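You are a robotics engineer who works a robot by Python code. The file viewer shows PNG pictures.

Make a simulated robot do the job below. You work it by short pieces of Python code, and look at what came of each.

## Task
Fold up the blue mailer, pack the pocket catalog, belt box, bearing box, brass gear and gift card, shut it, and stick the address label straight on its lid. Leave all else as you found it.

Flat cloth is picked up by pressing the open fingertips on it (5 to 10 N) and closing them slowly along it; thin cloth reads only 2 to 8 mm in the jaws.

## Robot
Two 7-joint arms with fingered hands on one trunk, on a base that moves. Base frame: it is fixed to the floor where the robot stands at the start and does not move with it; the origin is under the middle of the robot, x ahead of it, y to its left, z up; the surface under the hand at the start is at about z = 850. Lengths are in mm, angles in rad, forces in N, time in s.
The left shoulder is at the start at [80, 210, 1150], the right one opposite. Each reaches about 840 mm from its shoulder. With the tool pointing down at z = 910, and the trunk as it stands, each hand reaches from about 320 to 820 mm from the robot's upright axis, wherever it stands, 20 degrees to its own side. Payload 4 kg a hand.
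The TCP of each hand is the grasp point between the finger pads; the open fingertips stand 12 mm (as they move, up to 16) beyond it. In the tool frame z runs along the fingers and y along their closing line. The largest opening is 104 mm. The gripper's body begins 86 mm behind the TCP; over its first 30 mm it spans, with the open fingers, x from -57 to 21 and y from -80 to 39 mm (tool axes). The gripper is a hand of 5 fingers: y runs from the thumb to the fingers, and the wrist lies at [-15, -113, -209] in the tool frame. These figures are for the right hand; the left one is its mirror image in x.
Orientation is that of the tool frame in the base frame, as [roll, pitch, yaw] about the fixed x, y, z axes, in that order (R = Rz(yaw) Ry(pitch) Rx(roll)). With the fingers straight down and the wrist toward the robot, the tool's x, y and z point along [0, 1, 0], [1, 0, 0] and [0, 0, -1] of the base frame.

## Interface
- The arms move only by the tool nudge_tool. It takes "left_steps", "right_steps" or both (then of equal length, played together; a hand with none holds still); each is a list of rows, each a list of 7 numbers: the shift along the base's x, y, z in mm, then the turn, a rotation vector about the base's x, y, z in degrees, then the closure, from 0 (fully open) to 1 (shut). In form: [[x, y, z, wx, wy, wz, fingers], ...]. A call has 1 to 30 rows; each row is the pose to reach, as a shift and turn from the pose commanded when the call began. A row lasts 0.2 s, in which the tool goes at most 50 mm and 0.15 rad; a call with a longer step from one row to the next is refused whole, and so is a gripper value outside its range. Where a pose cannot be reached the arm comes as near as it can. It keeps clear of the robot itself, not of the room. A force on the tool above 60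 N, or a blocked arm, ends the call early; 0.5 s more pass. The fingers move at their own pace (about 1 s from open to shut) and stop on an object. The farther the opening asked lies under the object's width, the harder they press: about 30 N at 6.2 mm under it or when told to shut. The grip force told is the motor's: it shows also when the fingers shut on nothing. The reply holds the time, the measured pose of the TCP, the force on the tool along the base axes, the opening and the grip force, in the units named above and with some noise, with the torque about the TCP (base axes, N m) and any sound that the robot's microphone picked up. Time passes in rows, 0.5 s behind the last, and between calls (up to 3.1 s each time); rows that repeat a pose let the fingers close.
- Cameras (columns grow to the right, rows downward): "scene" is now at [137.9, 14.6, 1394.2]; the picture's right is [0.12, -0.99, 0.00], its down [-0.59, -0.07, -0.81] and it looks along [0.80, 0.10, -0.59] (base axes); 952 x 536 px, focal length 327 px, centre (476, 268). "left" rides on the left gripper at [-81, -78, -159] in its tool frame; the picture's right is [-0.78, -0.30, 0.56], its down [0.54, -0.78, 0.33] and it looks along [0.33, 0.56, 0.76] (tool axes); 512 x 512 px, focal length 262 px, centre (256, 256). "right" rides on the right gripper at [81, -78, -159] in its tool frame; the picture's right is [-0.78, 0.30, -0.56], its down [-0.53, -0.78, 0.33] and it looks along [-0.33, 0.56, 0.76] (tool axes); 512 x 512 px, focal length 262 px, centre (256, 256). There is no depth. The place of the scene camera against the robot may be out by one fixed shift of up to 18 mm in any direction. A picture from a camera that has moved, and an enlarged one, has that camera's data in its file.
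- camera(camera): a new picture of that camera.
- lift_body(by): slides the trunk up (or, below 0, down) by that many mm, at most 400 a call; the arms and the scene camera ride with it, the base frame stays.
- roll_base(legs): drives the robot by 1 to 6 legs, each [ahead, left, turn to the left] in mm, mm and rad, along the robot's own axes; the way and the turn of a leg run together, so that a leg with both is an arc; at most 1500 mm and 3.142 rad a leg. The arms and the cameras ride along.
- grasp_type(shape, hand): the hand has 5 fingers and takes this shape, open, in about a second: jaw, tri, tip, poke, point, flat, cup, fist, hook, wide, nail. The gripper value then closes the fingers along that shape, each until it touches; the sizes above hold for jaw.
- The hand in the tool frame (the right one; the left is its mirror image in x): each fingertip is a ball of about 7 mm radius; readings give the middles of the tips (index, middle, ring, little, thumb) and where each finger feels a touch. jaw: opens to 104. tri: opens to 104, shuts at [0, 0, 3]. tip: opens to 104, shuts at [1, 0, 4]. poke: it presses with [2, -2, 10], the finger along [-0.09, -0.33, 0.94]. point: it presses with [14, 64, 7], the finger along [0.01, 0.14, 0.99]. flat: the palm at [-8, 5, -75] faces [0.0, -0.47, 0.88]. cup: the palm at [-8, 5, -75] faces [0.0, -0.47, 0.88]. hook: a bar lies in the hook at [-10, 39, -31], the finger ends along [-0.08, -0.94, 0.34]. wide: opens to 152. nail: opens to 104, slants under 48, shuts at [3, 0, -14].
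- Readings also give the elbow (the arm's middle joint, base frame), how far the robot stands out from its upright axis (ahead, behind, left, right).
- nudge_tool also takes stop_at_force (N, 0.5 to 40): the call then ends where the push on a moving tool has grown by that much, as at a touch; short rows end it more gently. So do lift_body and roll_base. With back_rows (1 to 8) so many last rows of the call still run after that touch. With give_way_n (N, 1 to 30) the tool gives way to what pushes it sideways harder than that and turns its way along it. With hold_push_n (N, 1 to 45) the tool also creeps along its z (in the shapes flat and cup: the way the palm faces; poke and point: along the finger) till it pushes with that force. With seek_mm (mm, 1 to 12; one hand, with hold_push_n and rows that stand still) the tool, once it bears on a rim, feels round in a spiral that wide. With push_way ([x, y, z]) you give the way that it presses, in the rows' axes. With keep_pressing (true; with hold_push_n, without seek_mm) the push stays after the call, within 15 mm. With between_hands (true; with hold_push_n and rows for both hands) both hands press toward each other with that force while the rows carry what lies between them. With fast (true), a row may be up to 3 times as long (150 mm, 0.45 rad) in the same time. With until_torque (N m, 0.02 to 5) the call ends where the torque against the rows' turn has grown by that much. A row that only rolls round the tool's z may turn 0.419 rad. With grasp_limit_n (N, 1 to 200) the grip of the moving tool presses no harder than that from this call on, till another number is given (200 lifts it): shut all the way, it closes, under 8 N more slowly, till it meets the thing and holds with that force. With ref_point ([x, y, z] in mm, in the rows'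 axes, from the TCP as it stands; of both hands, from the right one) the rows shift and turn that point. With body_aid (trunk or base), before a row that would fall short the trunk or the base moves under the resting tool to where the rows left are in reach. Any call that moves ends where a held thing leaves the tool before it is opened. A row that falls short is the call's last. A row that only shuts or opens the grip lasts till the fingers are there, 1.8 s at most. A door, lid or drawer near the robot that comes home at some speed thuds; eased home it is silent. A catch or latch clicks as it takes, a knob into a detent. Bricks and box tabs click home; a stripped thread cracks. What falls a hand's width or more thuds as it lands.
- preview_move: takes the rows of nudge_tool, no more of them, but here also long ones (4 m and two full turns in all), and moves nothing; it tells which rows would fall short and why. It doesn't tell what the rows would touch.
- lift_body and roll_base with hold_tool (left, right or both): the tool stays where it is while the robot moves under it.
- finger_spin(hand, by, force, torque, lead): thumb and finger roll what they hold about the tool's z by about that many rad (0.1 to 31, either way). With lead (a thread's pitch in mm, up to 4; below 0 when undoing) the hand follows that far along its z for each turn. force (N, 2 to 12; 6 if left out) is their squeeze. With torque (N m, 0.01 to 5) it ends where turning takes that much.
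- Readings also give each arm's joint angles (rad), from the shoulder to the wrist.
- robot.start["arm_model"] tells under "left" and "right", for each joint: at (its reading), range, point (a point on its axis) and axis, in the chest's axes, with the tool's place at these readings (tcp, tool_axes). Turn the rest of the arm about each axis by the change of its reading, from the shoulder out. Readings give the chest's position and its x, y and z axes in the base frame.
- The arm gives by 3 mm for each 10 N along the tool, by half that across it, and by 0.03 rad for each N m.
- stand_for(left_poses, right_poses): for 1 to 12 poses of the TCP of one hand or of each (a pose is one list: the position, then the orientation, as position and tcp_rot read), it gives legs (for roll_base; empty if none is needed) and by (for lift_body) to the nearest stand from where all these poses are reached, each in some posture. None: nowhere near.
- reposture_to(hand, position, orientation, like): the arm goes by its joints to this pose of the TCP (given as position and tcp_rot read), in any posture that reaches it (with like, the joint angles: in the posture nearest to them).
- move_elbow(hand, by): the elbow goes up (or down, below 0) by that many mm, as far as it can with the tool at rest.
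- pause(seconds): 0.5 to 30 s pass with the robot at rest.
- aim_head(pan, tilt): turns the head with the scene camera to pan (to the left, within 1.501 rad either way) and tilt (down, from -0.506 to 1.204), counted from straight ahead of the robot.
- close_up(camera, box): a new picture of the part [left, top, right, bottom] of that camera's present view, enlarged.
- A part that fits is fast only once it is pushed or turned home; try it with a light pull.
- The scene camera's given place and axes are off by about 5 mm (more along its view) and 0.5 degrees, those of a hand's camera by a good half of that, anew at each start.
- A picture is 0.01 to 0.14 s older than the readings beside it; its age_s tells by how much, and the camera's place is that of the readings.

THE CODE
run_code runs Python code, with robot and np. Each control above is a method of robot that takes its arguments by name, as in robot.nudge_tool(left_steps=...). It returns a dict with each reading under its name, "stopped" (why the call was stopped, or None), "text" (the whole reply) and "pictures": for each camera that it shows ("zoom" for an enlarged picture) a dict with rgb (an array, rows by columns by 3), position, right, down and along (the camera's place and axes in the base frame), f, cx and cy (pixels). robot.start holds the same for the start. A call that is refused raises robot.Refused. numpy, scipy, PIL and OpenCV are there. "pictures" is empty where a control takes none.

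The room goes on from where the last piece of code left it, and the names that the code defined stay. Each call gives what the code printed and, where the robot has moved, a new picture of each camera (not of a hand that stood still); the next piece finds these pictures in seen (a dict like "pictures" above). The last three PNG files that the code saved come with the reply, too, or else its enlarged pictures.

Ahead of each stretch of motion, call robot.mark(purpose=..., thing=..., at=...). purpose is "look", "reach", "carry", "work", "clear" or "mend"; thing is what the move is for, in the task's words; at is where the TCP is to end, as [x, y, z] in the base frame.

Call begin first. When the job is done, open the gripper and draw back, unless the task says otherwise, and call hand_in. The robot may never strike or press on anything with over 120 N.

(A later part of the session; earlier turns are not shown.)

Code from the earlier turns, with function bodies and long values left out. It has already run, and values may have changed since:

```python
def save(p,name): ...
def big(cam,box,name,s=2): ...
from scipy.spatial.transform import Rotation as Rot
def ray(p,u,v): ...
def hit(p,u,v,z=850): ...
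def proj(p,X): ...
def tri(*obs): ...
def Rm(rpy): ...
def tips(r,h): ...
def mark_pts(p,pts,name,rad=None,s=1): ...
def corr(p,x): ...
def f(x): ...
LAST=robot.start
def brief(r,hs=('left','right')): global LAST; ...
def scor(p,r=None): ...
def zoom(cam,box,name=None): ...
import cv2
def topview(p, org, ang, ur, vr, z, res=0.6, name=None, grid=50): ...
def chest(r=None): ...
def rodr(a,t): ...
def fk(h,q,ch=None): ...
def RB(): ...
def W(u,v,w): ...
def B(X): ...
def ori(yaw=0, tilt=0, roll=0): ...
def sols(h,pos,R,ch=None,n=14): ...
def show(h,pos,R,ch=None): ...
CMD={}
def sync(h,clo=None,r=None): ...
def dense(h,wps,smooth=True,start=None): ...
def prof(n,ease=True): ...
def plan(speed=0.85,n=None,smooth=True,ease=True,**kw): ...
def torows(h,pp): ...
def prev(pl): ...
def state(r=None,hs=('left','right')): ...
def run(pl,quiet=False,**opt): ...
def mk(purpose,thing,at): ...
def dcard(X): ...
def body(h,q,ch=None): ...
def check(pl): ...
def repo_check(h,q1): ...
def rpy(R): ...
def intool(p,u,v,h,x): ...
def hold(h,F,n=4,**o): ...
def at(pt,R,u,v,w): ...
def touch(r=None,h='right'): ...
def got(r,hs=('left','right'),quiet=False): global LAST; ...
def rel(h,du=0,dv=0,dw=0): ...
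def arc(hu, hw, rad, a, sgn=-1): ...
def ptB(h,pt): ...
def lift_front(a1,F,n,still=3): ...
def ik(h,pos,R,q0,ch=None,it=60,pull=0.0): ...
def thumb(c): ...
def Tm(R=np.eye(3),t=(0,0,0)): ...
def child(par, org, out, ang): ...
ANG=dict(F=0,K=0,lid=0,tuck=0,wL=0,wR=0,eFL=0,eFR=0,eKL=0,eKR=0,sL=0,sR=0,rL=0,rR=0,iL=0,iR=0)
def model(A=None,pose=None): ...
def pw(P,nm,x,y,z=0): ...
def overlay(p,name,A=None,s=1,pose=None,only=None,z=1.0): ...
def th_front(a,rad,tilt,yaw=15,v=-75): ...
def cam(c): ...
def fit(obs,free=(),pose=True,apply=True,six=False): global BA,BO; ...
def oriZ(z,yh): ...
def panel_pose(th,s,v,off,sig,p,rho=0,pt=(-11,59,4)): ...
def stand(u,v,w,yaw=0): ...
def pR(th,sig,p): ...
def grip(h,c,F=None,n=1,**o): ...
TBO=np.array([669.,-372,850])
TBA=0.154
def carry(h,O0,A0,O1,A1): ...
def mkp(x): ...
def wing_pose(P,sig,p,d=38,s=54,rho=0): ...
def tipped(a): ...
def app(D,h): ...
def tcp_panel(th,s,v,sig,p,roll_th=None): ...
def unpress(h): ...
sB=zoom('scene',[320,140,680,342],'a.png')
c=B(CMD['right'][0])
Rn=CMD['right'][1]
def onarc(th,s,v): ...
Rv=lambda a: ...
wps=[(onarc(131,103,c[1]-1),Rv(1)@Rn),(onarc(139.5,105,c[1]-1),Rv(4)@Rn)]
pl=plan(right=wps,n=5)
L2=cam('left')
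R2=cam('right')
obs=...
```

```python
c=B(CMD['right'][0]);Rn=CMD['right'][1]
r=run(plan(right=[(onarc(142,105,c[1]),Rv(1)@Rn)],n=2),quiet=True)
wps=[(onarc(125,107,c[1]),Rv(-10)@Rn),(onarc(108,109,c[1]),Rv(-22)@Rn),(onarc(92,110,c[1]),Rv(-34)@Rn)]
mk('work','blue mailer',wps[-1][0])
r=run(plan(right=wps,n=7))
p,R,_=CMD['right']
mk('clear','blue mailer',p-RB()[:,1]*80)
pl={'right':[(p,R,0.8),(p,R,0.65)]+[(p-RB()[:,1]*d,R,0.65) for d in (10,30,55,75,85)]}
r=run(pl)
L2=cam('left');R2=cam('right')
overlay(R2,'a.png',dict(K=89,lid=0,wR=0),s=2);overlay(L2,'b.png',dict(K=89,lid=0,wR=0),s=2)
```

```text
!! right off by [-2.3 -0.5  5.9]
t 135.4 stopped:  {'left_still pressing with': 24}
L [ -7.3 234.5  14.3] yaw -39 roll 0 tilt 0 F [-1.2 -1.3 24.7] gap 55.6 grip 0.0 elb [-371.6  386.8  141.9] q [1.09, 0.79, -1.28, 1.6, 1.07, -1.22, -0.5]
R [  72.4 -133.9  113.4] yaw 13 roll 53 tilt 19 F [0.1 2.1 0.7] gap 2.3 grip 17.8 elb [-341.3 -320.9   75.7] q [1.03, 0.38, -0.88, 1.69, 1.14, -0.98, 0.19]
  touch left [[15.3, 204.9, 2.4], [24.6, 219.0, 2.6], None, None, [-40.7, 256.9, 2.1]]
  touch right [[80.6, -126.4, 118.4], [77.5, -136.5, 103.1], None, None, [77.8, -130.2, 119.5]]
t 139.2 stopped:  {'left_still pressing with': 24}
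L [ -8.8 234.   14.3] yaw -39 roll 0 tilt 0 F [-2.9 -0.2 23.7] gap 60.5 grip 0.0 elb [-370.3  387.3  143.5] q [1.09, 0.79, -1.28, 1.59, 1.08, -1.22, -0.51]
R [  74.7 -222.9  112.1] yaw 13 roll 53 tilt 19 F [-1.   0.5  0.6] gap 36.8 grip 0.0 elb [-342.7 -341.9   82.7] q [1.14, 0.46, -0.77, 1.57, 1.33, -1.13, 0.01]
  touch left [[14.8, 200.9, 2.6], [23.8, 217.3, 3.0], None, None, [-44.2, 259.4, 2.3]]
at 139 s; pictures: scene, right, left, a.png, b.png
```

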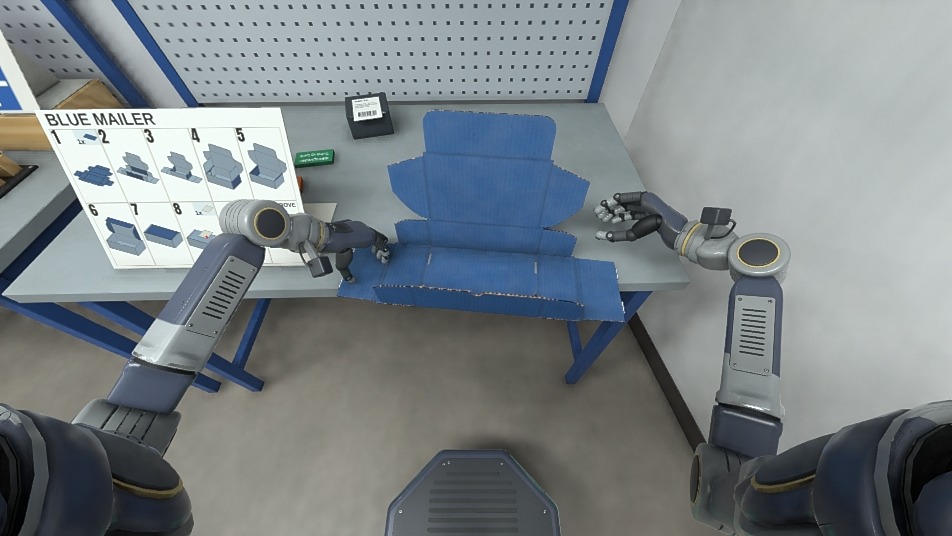

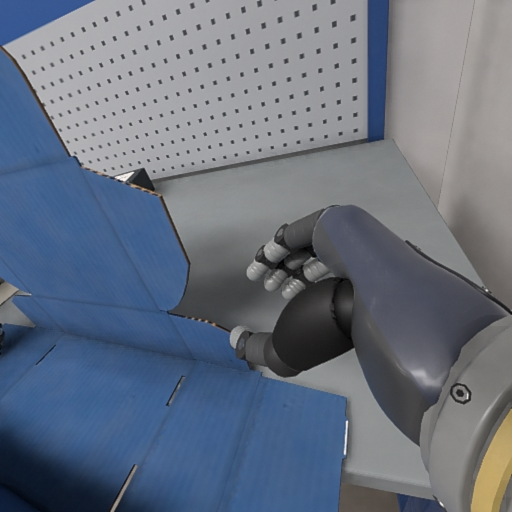

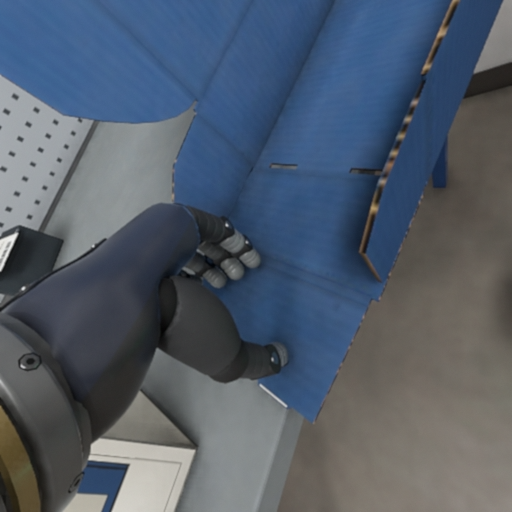

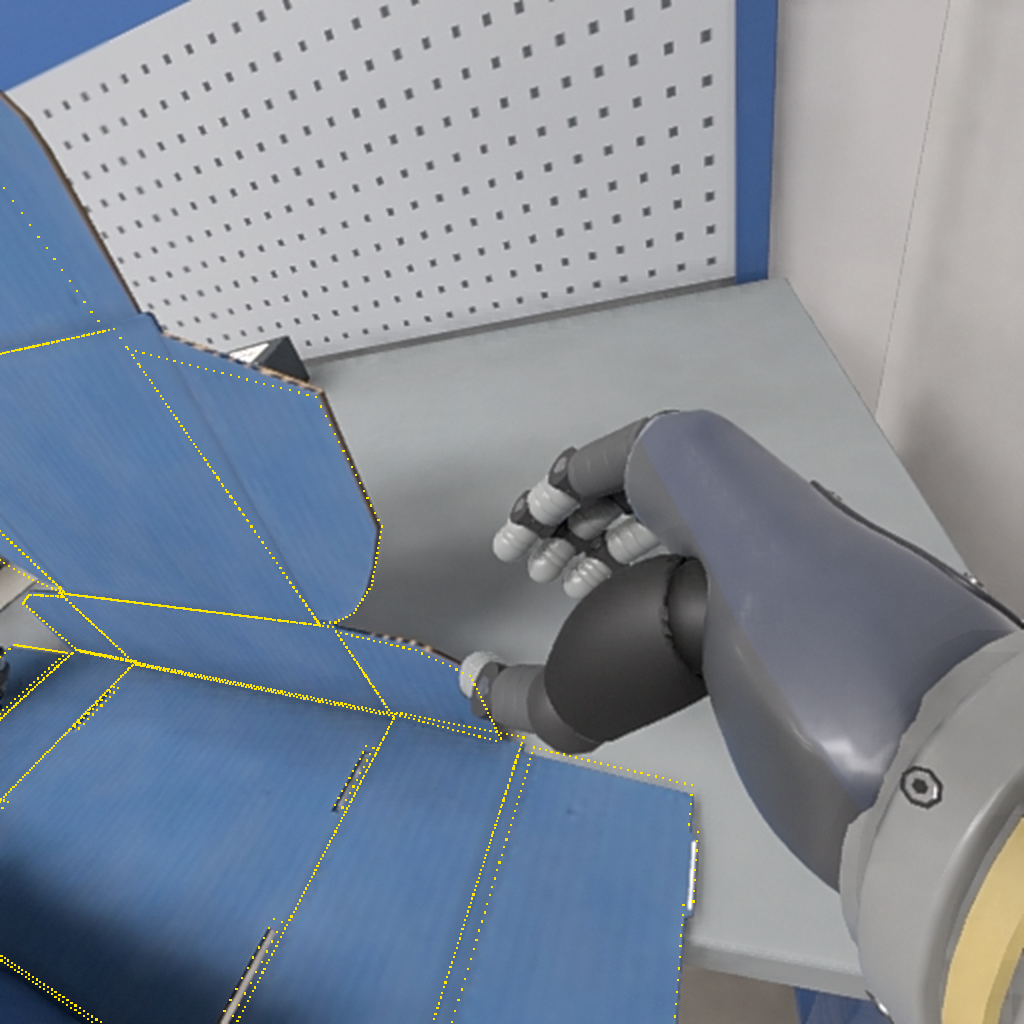

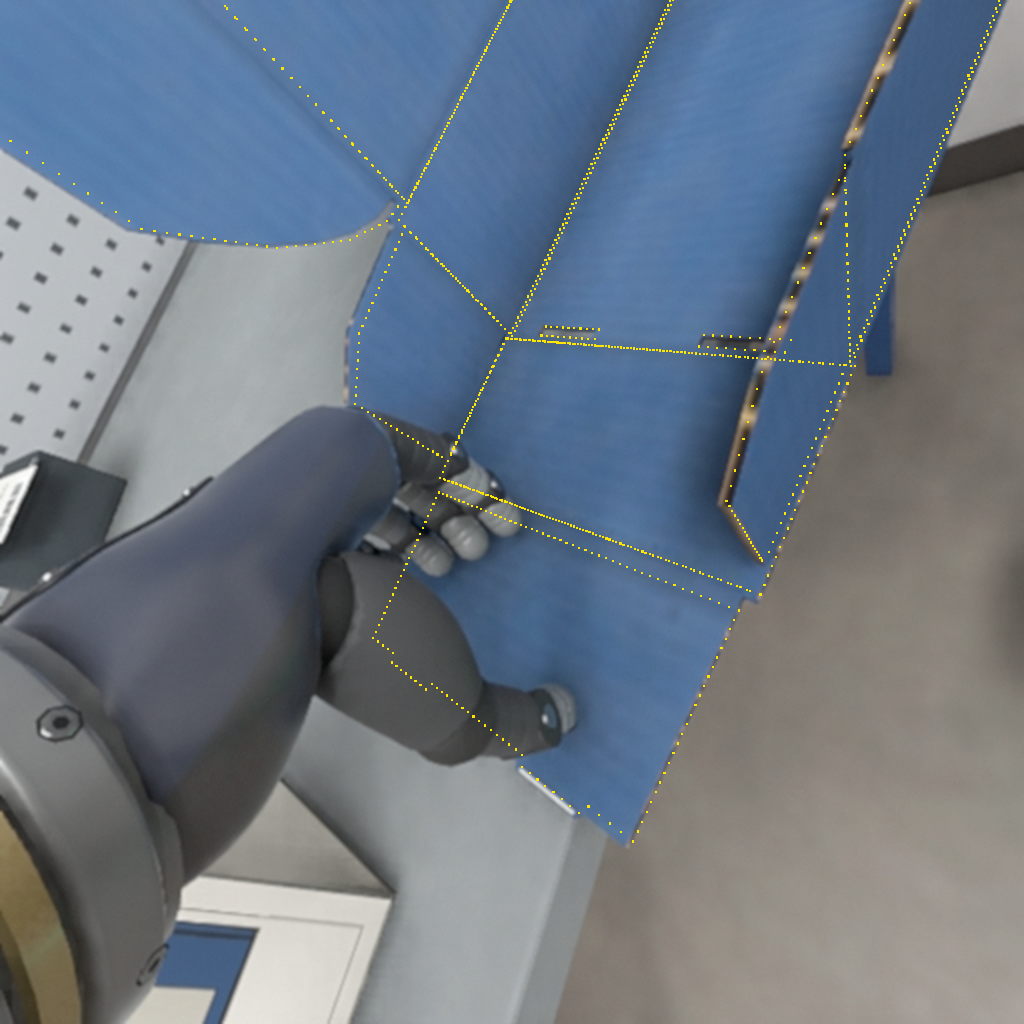

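```python
ANG.update(K=88,lid=-2,wR=8,eKR=2)
obs=[(L2,'iL',76,71.5,314,423),(L2,'base',24.5,114.5,298,167),(L2,'base',-24.5,114.5,351,171),(L2,'eFL',72,60,361,251),(L2,'wL',69,-66,65,115),(L2,'K',78.5,118,197,113),(L2,'eKL',47,-72,175,162),(R2,'wR',69,119,161,196),(R2,'lid',150,-110,76,157),(R2,'base',56,-114.5,183,377),(R2,'base',24.5,-114.5,169,405),(R2,'iR',76,71.5,346,397),(R2,'K',78.5,-118,169,313),(R2,'eKR',47,72,215,324)]
x=fit(obs,free=('K','lid','wR','F','eKR','eKL'))
unpress('left')
pl=plan(left=[(W(-5,232,36),ori(-45,0),0.6),(W(3,190,48),ori(-66,-1),0.7),(W(6,95,40),ori(-72,-2),0.7),(W(7,75,19),ori(-72,-2),0.7)],speed=0.8);check(pl)
mk('reach','blue mailer',W(7,75,16))
r=run(pl,quiet=True)
r=hold('left',17,n=4,keep_pressing=True)
r=got(robot.grasp_type(shape='point',hand='right'),quiet=True);sync('right',0);print(r['right_fingertips'])
sB=zoom('scene',[560,150,760,290],'a.png');R2=zoom('right',[150,150,420,420],'b.png')
```

```text
pose [-1.4 -0.1 -0.6 -0.   0.   0. ] {'K': 85.8, 'lid': -1.6, 'wR': 7.0, 'F': 87.6, 'eKR': -1.1, 'eKL': -7.3} res [1.8 0.9 0.2 0.3 1.9 2.6 2.7 0.1 0.4 1.8 1.2 1.  1.1 4.3]
left 9 rows; card 79 table 71 margin 0.61 err 0.0 q [0.56, 0.92, -1.2, 1.36, 1.27, -1.28, -0.77] elb [-260.7  337.5  171.5]
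  !! left off by [ 3.3 -4.1  4.2]
t 143.0 stopped:  {'left_mean force': [0.19, -0.56, 9.73], 'left_still pressing with': 17, 'right_mean force': [-0.13, 0.08, 0.18]}
L [12.5 70.6 14.7] yaw -72 roll -0 tilt -1 F [-0.2  0.9 18.3] gap 31.7 grip 0.1 elb [-259.   343.1  172.8] q [0.56, 0.93, -1.23, 1.35, 1.3, -1.24, -0.77]
R [  77.7 -220.   112. ] yaw 14 roll 53 tilt 19 F [ 0.6 -0.7 -0.4] gap 36.8 grip 0.0 elb [-336.3 -344.7   82.3] q [1.14, 0.45, -0.77, 1.57, 1.33, -1.13, 0.01]
  touch left [[9.7, 47.8, 4.3], [26.0, 55.7, 3.7], None, None, None]
[[13.5, 67.4, -2.2], [-9.7, -8.2, -52.5], [-24.4, -10.7, -56.0], [-36.1, -9.8, -62.9], [18.2, 32.1, -26.3]]
at 145 s; pictures: scene, right, left, a.png, b.png
```

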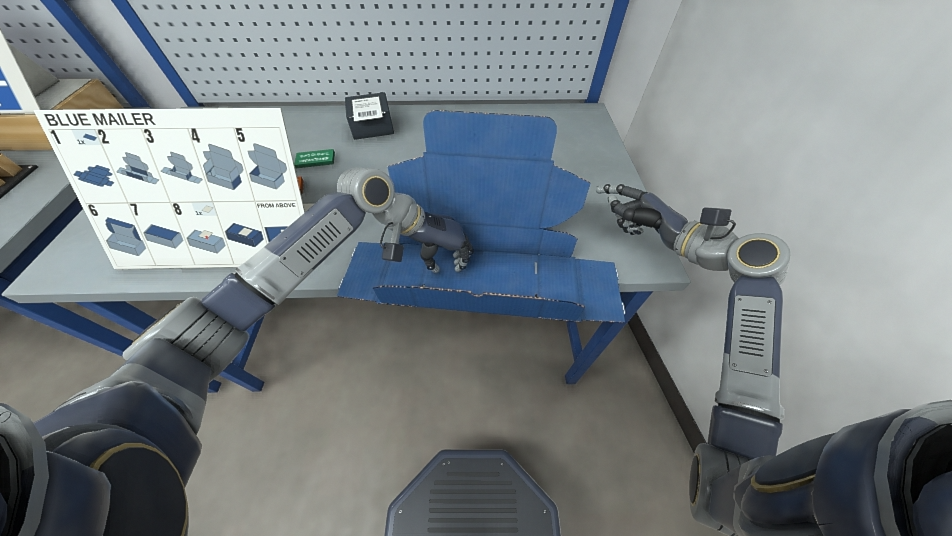

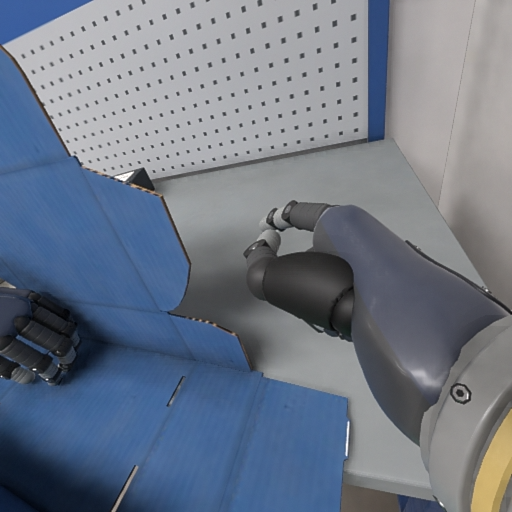

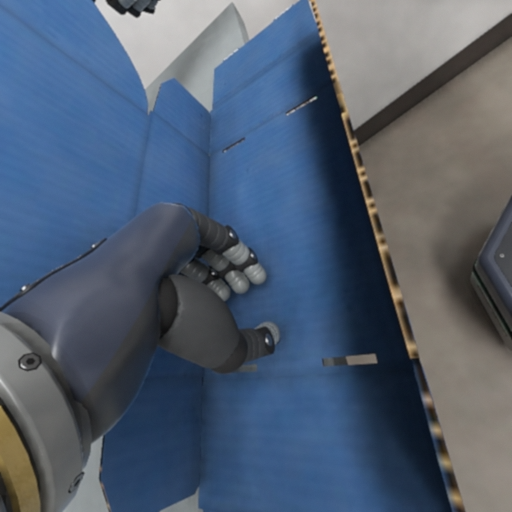

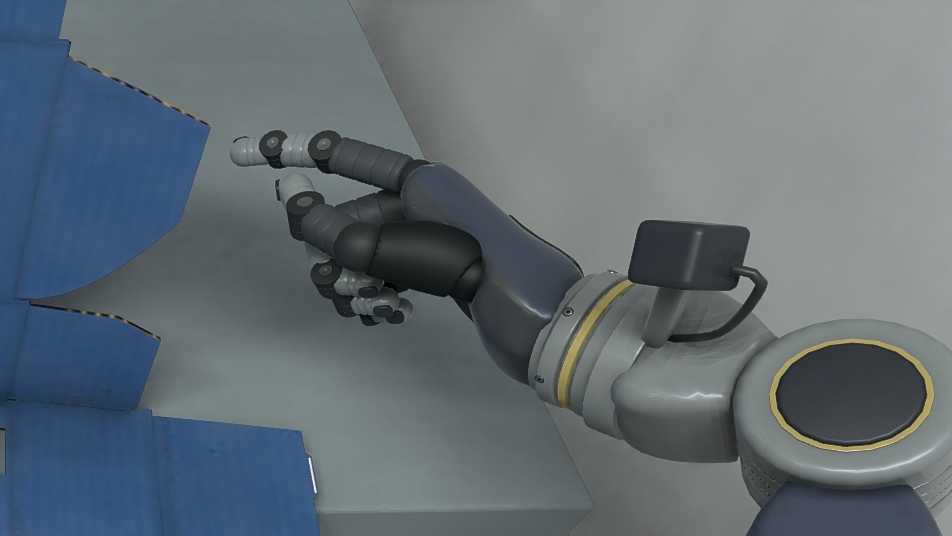

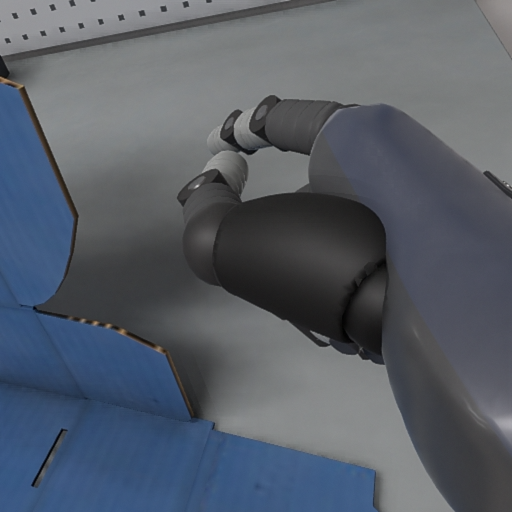

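```python
from matplotlib.path import Path as MPath
```

```text
Traceback (most recent call last):
  File "code71", line 1, in <module>
    from matplotlib.path import Path as MPath
ModuleNotFoundError: No module named 'matplotlib'
at 145 s; pictures: none, as the robot has not moved
```

```python
COMMON=dict(palm1=(-12,20,-78,20),palm2=(-38,16,-82,19),palm3=(6,24,-76,15),palm4=(-15,-15,-98,27),neck=(-15,-45,-118,30),collar=(-15,-62,-141,36),hous=(-15,-90,-178,45),wrist=(-15,-113,-209,55),tbase=(5,-24,-86,17),cam=(81,-78,-159,27),boom=(45,-80,-160,12))
def spheres(h,shape,c):
    S_=dict(COMMON)
    if shape=='point':
        S_.update(iMCP=(7,38,-68,11),iPIP=(10,58,-42,9),iDIP=(12,65,-20,8),itip=(13.5,67.4,-2.2,7.5),tMP=(18,-15,-50,15),tIP=(20,10,-27,10),ttip=(18,32,-26,9),mPIP=(-10,20,-25,10),mDIP=(-10,-3,-35,9),rPIP=(-27,17,-28,10),lPIP=(-42,12,-38,10))
    else:
        L=lambda a,b:tuple(np.array(a)*(1-c)+np.array(b)*c)
        for n,x,dz in (('i',6,0),('m',-11,0),('r',-28,-4),('l',-43,-18)):
            S_[n+'tip']=L((x,59,3+dz,7.3),(x,7,4+dz,7.3));S_[n+'DIP']=L((x,64,-15+dz,8),(x,20,-10+dz,8));S_[n+'PIP']=L((x,62,-40+dz/2,9.5),(x,36,-30+dz/2,9.5));S_[n+'pr']=L((x,48,-56,10),(x,35,-51,10))
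        S_.update(ttip=L((0,-60,2.5,8.5),(0,-8,3,8.5)),tIP=L((0,-58,-23,10),(0,-14,-22,10)),tpr=L((0,-55,-39,10),(0,-20,-37,10)),tMP=L((2,-50,-57,14),(2,-25,-54,14)))
    m=1 if h=='right' else -1
    return list(S_),np.array([(m*v[0],v[1],v[2],v[3]) for v in S_.values()])
def dpanel(M,poly,X):
    Y=(X-M[:3,3])@M[:3,:3]; Q=np.array(poly,float); A_=Q;B_=np.roll(Q,-1,0);E=B_-A_
    t=np.clip(((Y[:,None,:2]-A_)*E).sum(-1)/(E*E).sum(-1),0,1)
    d2=np.linalg.norm(Y[:,None,:2]-(A_+t[...,None]*E),axis=-1).min(1)
    ins=np.array([cv2.pointPolygonTest(Q.astype(np.float32),(float(y[0]),float(y[1])),False)>0 for y in Y])
    return np.hypot(np.where(ins,0,d2),Y[:,2])-1.3
def clear(h,shape,pos,R,c,A=None,thr=8,table=True):
    n,S_=spheres(h,shape,c);X=pos+S_[:,:3]@R.T;P=model(A);out=[]
    for nm,(M,poly) in P.items():
        if nm.startswith('slot'): continue
        d=dpanel(M,poly,X)-S_[:,3]
        out+=[(round(d[i]),n[i],nm) for i in np.where(d<thr)[0]]
    d=dcard(X)-S_[:,3];out+=[(round(d[i]),n[i],'CARD') for i in np.where(d<25)[0]]
    e=(X-TBO)@np.array([np.cos(TBA),np.sin(TBA),0])+46
    d=np.hypot(np.minimum(e,0),np.maximum(X[:,2]-850,0)+np.minimum(X[:,2]-820,0))-S_[:,3];out+=[(round(d[i]),n[i],'TABLE') for i in np.where(d<thr)[0]]
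    return sorted(out)
IP=np.array([13.5,67.4,-2.2])
def ear_tip(su,sv,e,r=58,w=45,off=9.5,uh=79.5):
    t=np.radians(e); return su*(uh-r*np.sin(t)+off*np.cos(t)),sv*(118+r*np.cos(t)+off*np.sin(t)),w
print('L',clear('left','jaw',np.array(LAST['left_position']),Rm(LAST['left_tcp_rot']),0.7,thr=15))
bk=[]
for e,yaw in ((-10,82),(15,80),(45,72),(75,62),(105,52),(125,46),(139,44)):
    R=ori(yaw,0);p=at(IP,R,*ear_tip(1,-1,e));bk.append((p,R,0));print(e,clear('right','point',p,R,0,dict(eKR=max(e,0))))
fr=[]
for e,yaw in ((-10,60),(15,62),(45,70),(75,80),(105,88),(125,92),(139,94)):
    R=ori(yaw,-5);p=at(IP,R,*ear_tip(-1,-1,e));fr.append((p,R,0));print(e,clear('right','point',p,R,0,dict(eKR=94,eFR=max(e,0))))
pl=plan(right=[(at(IP,ori(70,20),112,-235,100),ori(70,20)),(at(IP,ori(82,0),108,-190,52),ori(82,0))]+bk,speed=0.8);check(pl)
```

```text
L [(1, 'itip', 'base'), (1, 'mtip', 'base'), (1, 'ttip', 'base'), (3, 'lPIP', 'K'), (3, 'mtip', 'TABLE'), (4, 'itip', 'TABLE'), (4, 'ttip', 'TABLE'), (5, 'lpr', 'K'), (5, 'rtip', 'base'), (7, 'lDIP', 'K'), (7, 'rtip', 'TABLE'), (10, 'ltip', 'K'), (10, 'palm2', 'lid'), (11, 'lpr', 'lid'), (13, 'palm2', 'K'), (15, 'mDIP', 'base')]
-10 []
15 [(0, 'iDIP', 'eKR'), (0, 'itip', 'eKR')]
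45 [(0, 'itip', 'eKR'), (1, 'iDIP', 'eKR')]
75 [(1, 'itip', 'eKR'), (3, 'iDIP', 'eKR')]
105 [(1, 'itip', 'eKR'), (3, 'iDIP', 'eKR')]
125 [(1, 'itip', 'eKR'), (4, 'iDIP', 'eKR')]
139 [(1, 'itip', 'eKR'), (4, 'iDIP', 'eKR')]
-10 []
15 [(0, 'iDIP', 'eFR'), (1, 'itip', 'eFR')]
45 [(0, 'iDIP', 'eFR'), (1, 'itip', 'eFR')]
75 [(1, 'iDIP', 'eFR'), (1, 'itip', 'eFR')]
105 [(1, 'iDIP', 'eFR'), (1, 'itip', 'eFR')]
125 [(0, 'itip', 'eFR'), (2, 'iDIP', 'eFR')]
139 [(0, 'itip', 'eFR'), (2, 'iDIP', 'eFR'), (3, 'rPIP', 'eKR'), (7, 'lPIP', 'eKR')]
right 21 rows; card 475 table 44 margin 0.42 err 0.0 q [1.0, 0.65, -1.24, 1.85, 0.78, -1.36, -0.16] elb [-290.3 -386.6  114.9]
at 145 s; pictures: none, as the robot has not moved
```

```python
def sweep(h,shape,pp,A=None,thr=5):
    for i,(p,R,c) in enumerate(pp):
        o=clear(h,shape,p,R,c,A,thr)
        if o: print(h,i,o[:5])
ANG['eKL']=0
pl=plan(right=[(at(IP,ori(70,20),112,-235,100),ori(70,20)),(at(IP,ori(82,0),108,-186,50),ori(82,0)),bk[0]],speed=0.85);sweep('right','point',pl['right']);prev(pl)
mk('reach','blue mailer',bk[0][0])
r=run(pl,quiet=True)
pl=plan(right=bk[1:],n=12);prev(pl)
mk('work','blue mailer',bk[-1][0])
r=run(pl)
L2=cam('left');R2=cam('right')
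overlay(R2,'a.png',dict(eKR=135),s=2);overlay(L2,'b.png',dict(eKR=135),s=2)
```

```text
every row is in reach
right fingertips at the last pose, as now bent (base frame): [[742.0, -541.0, 895.0], [756.0, -618.0, 945.0], [771.0, -623.0, 949.0], [783.0, -624.0, 956.0], [734.0, -574.0, 920.0]]
every row is in reach
right fingertips at the last pose, as now bent (base frame): [[673.0, -452.0, 893.0], [639.0, -519.0, 950.0], [649.0, -530.0, 956.0], [657.0, -539.0, 960.0], [648.0, -472.0, 920.0]]
t 151.5 stopped:  {'left_still pressing with': 17}
L [12.1 72.6 15.9] yaw -72 roll -1 tilt -1 F [-1.2  1.9 16.8] gap 31.4 grip 0.0 elb [-254.9  340.7  174.4] q [0.56, 0.93, -1.23, 1.35, 1.3, -1.24, -0.77]
R [  -6.5 -135.5   41.9] yaw 44 roll -0 tilt 0 F [-0.5  0.2 -0.1] gap 95.7 grip 0.0 elb [-298.3 -371.   104.4] q [0.98, 0.58, -1.19, 1.87, 0.74, -1.4, -0.21]
  touch left [[9.9, 46.9, 3.5], [27.0, 56.1, 3.7], None, None, None]
  touch right [[34.8, -78.3, 43.1], None, None, None, None]
at 151 s; pictures: scene, right, a.png, b.png
```

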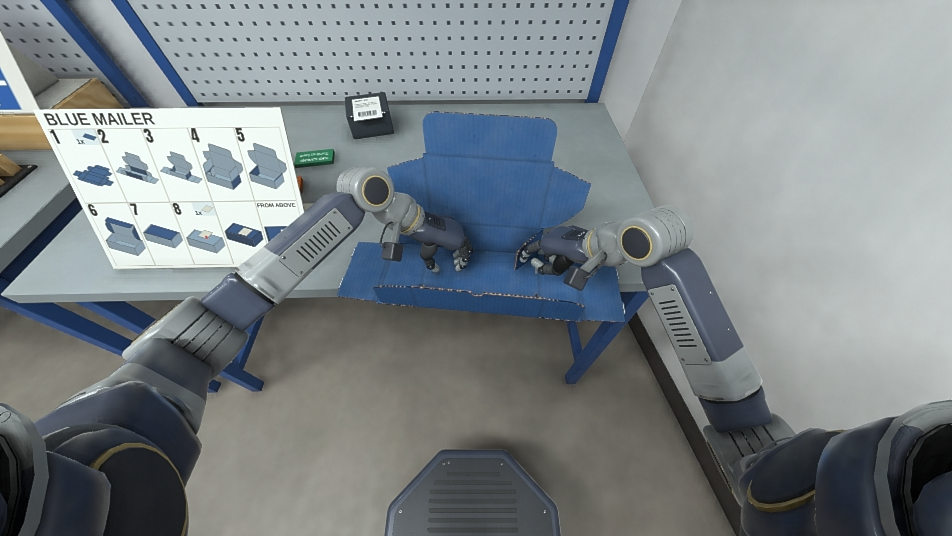

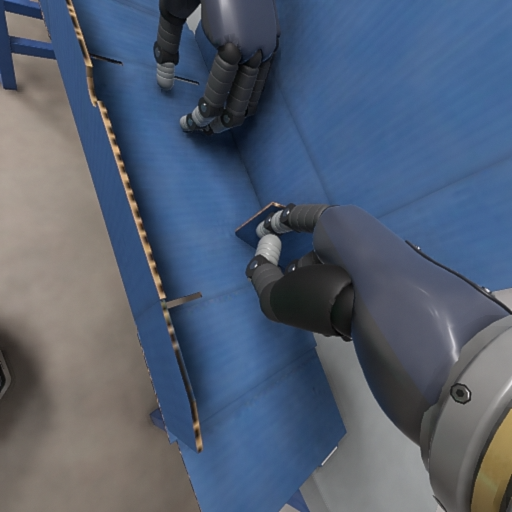

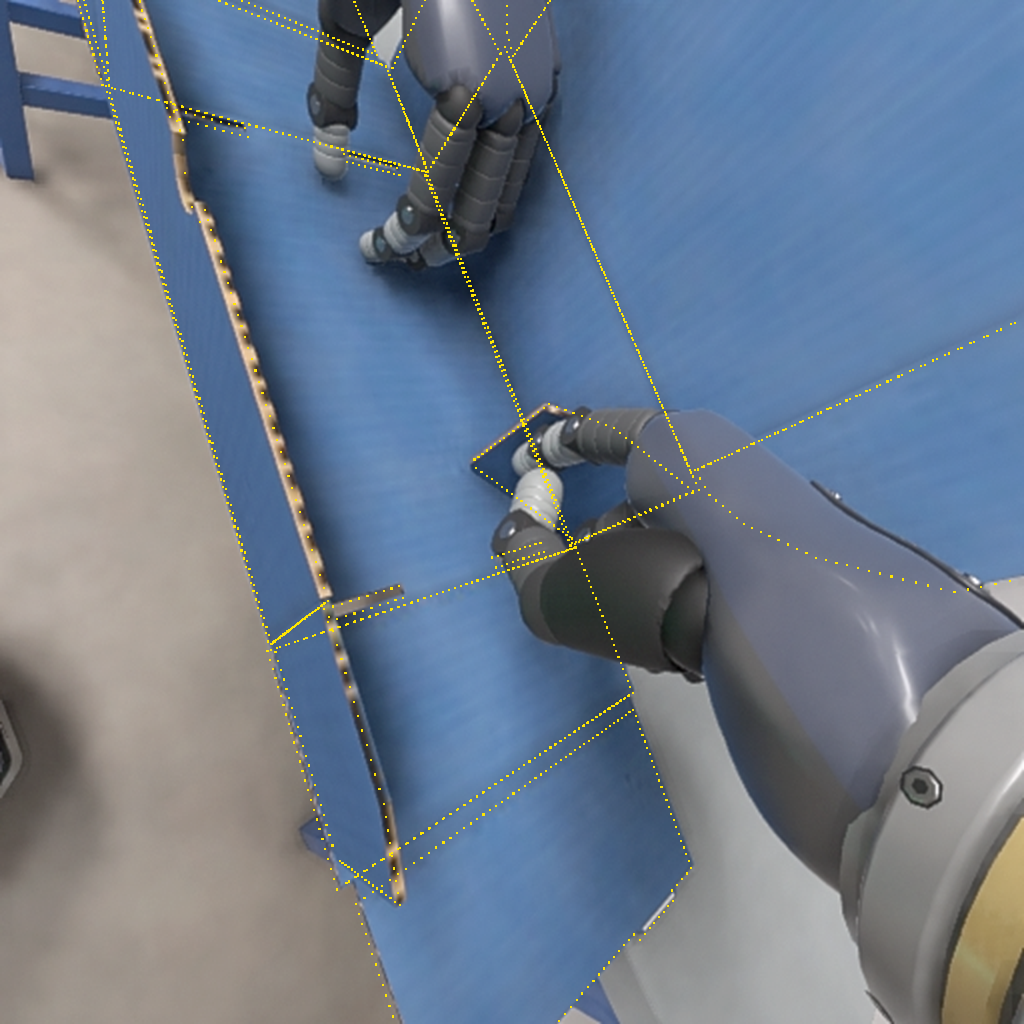

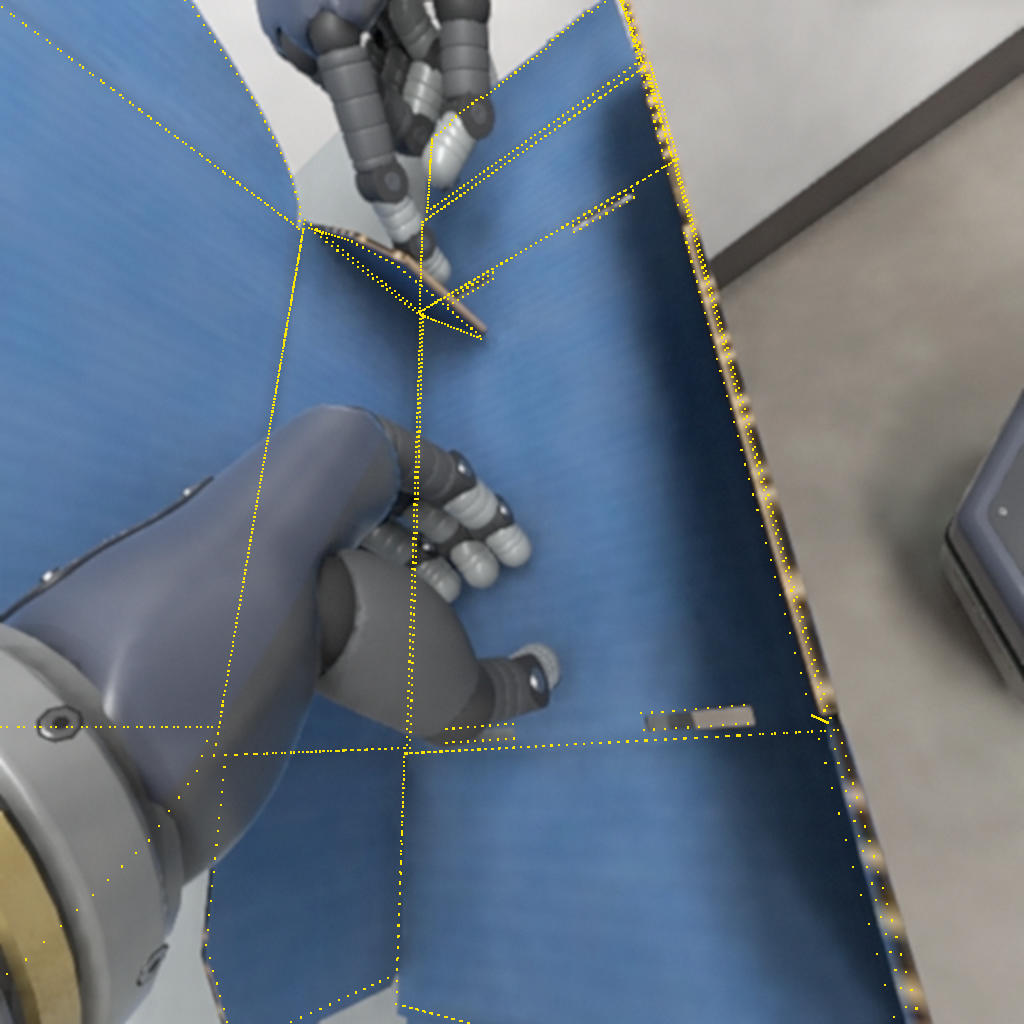

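```python
R55=ori(52,-3)
wps=[bk[5],bk[4],(at(IP,R55,18,-140,46),R55),(at(IP,R55,-25,-198,46),R55),(at(IP,fr[0][1],-75,-212,46),fr[0][1]),(at(IP,fr[0][1],-102,-195,45),fr[0][1]),fr[0]]
pl=plan(right=wps,speed=0.65);sweep('right','point',pl['right'],dict(eKR=90));prev(pl)
mk('reach','blue mailer',fr[0][0])
r=run(pl)
L2=cam('left');R2=cam('right')
overlay(R2,'a.png',dict(eKR=93),s=2);overlay(L2,'b.png',dict(eKR=93),s=2)
```

```text
right 0 [(1, 'ttip', 'eKR')]
right 1 [(-1, 'iDIP', 'eKR'), (2, 'itip', 'eKR'), (3, 'iPIP', 'eKR')]
every row is in reach
right fingertips at the last pose, as now bent (base frame): [[542.0, -549.0, 893.0], [531.0, -617.0, 956.0], [544.0, -625.0, 963.0], [554.0, -631.0, 967.0], [525.0, -572.0, 923.0]]
t 153.8 stopped:  {'left_still pressing with': 17}
L [11.  71.9 15.7] yaw -72 roll -0 tilt -1 F [-1.1  2.4 19.6] gap 31.5 grip 0.1 elb [-257.9  344.8  173.8] q [0.56, 0.93, -1.23, 1.35, 1.3, -1.24, -0.77]
R [-121.5 -239.9   49.8] yaw 60 roll -0 tilt -5 F [-0.3  0.3 -0.6] gap 0.0 grip 0.0 elb [-394.7 -368.2   91.3] q [1.62, 0.47, -1.33, 2.1, 1.0, -1.77, -0.76]
  touch left [[7.1, 46.9, 3.8], [26.0, 56.3, 3.3], None, None, None]
at 154 s; pictures: scene, right, a.png, b.png
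```

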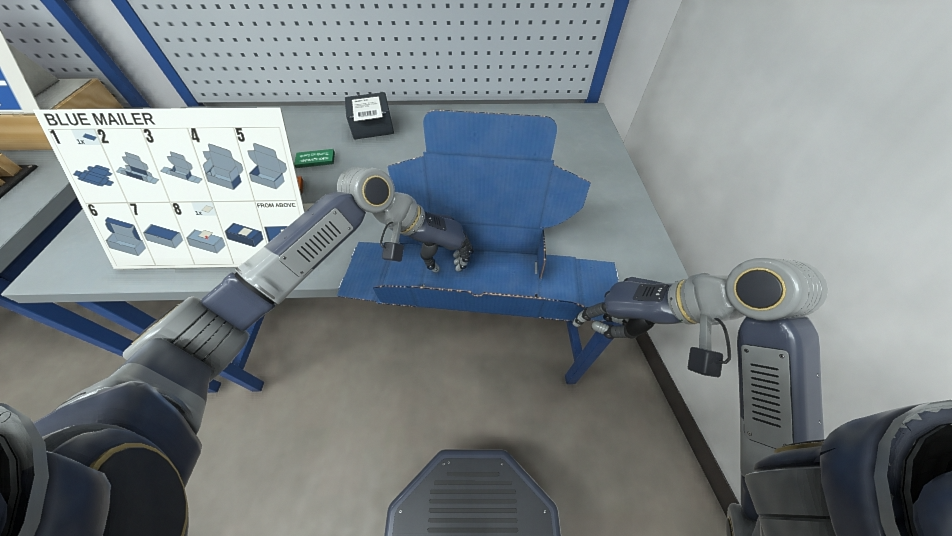

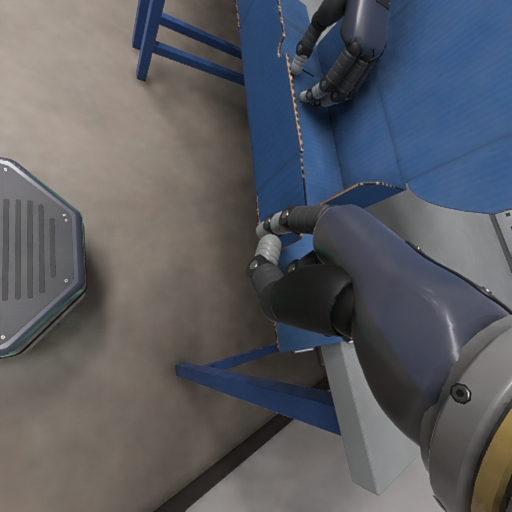

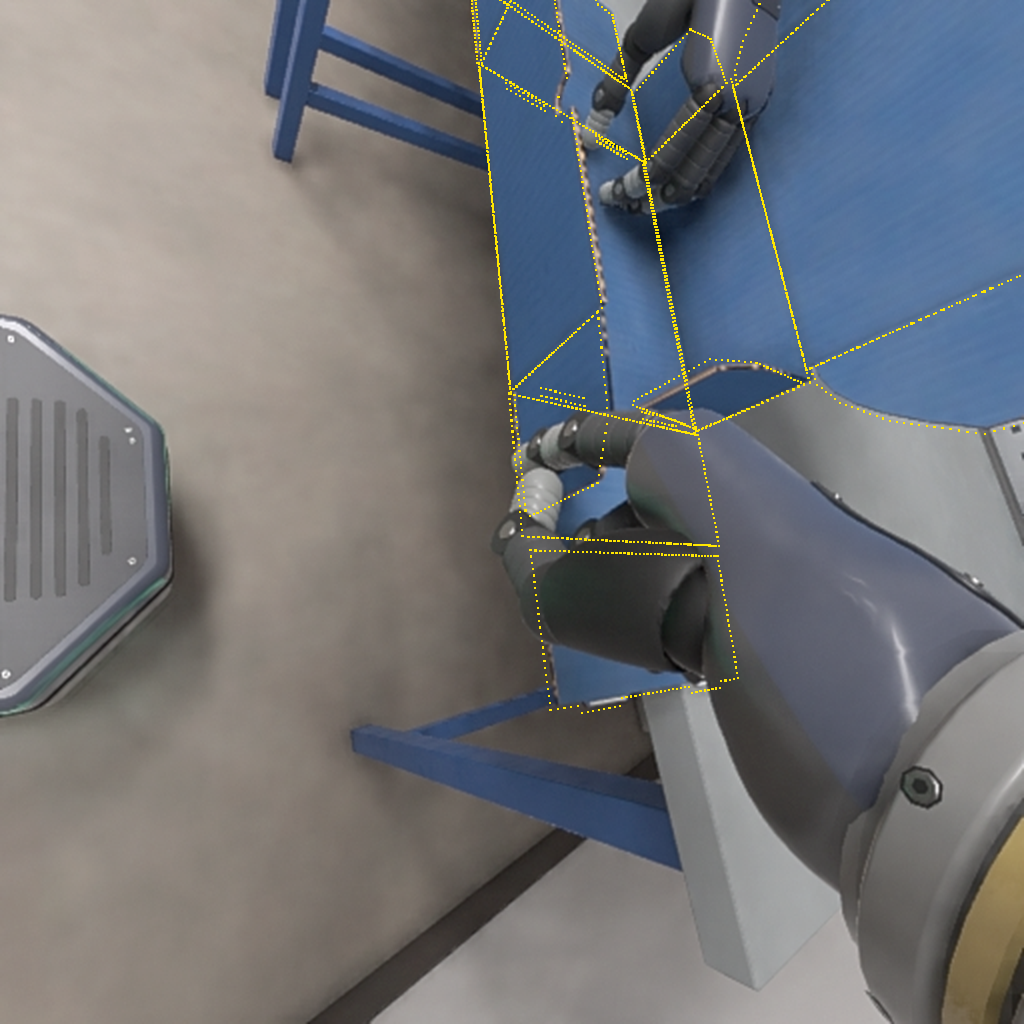

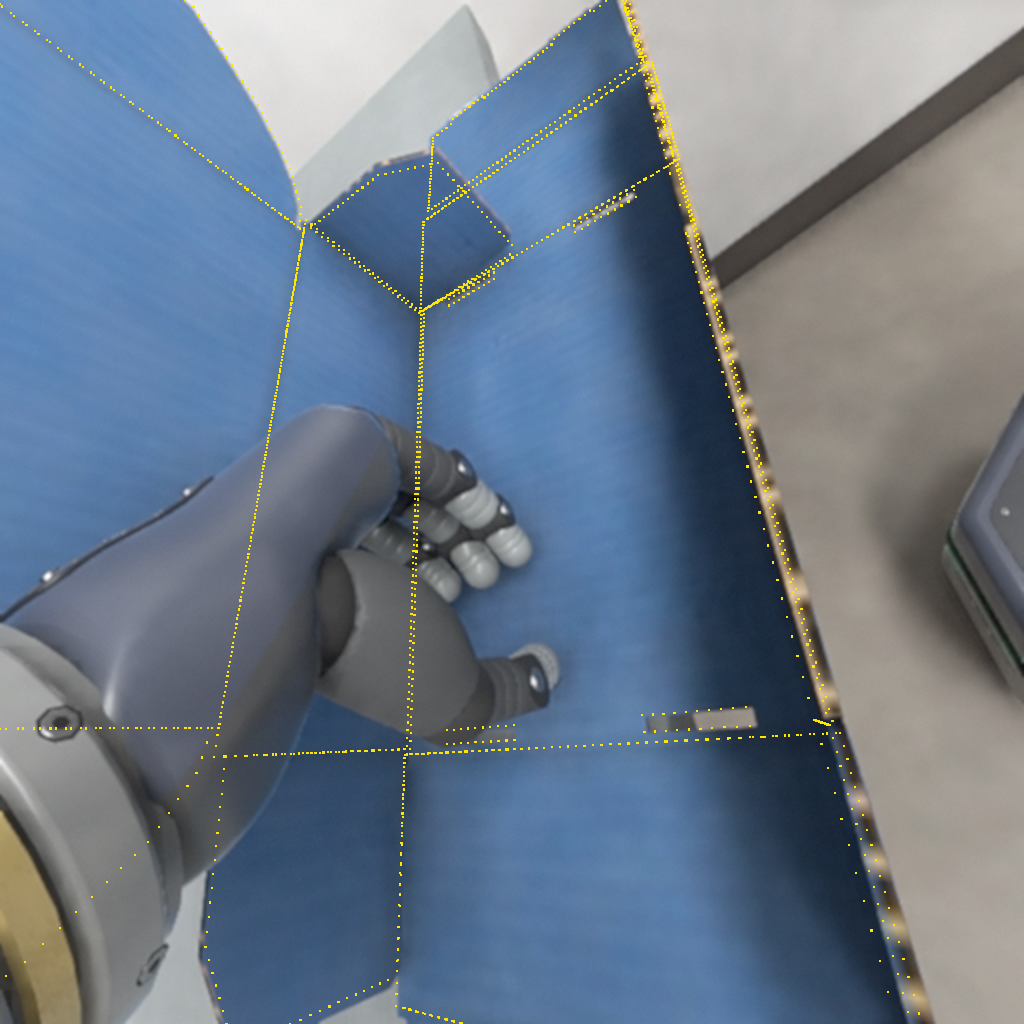

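```python
ANG['eKR']=90
R=ori(94,-5);fr[-1]=(at(IP,R,*ear_tip(-1,-1,143)),R,0)
pl=plan(right=fr[1:],n=12);check(pl);prev(pl)
mk('work','blue mailer',fr[-1][0])
r=run(pl)
L3=cam('left');overlay(L3,'c.png',dict(eFR=138),s=2)
R=ori(80,0)
wps=[fr[5],fr[4],(at(IP,R,-22,-145,48),R),(at(IP,R,-25,-185,60),R)]
mk('clear','blue mailer',wps[-1][0])
r=run(plan(right=wps,speed=0.6))
L2=cam('left');R2=cam('right')
overlay(R2,'a.png',dict(eFR=93),s=2);overlay(L2,'b.png',dict(eFR=93),s=2)
```

```text
right 12 rows; card 466 table 102 margin 0.30 err 0.0 q [0.88, 1.03, -1.34, 1.55, 1.48, -1.44, -0.97] elb [-217.9 -430.5  201.6]
every row is in reach
right fingertips at the last pose, as now bent (base frame): [[605.0, -452.0, 893.0], [634.0, -515.0, 956.0], [649.0, -514.0, 963.0], [661.0, -514.0, 967.0], [604.0, -481.0, 923.0]]
t 156.7 stopped:  {'left_still pressing with': 17}
L [11.2 72.4 16.1] yaw -72 roll -0 tilt -1 F [-1.2  3.2 17.4] gap 30.9 grip 0.1 elb [-257.9  344.8  173.8] q [0.56, 0.93, -1.23, 1.36, 1.3, -1.24, -0.77]
R [ -19.5 -143.8   45.7] yaw 94 roll -0 tilt -5 F [ 1.  -1.  -0.8] gap 0.0 grip 0.0 elb [-226.5 -395.6  155.5] q [0.83, 0.86, -1.13, 1.57, 1.3, -1.61, -0.99]
  touch left [[9.2, 47.0, 3.6], [28.6, 56.1, 3.8], None, None, None]
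  touch right [[-41.9, -76.1, 42.8], None, None, None, None]
t 158.3 stopped:  {'left_still pressing with': 17}
L [10.9 72.  15.4] yaw -72 roll -0 tilt -1 F [ 0.   1.7 17.6] gap 32.8 grip 0.1 elb [-257.9  344.8  173.8] q [0.56, 0.93, -1.23, 1.36, 1.3, -1.24, -0.77]
R [ -26.2 -253.2   58.9] yaw 80 roll -0 tilt 0 F [-0.4 -0.3  1.1] gap 96.1 grip 0.1 elb [-297.3 -425.1  142.1] q [1.17, 0.79, -1.06, 1.61, 1.34, -1.69, -1.08]
  touch left [[8.2, 47.0, 2.3], [26.7, 55.4, 2.9], None, None, None]
at 158 s; pictures: scene, right, c.png, a.png, b.png
```

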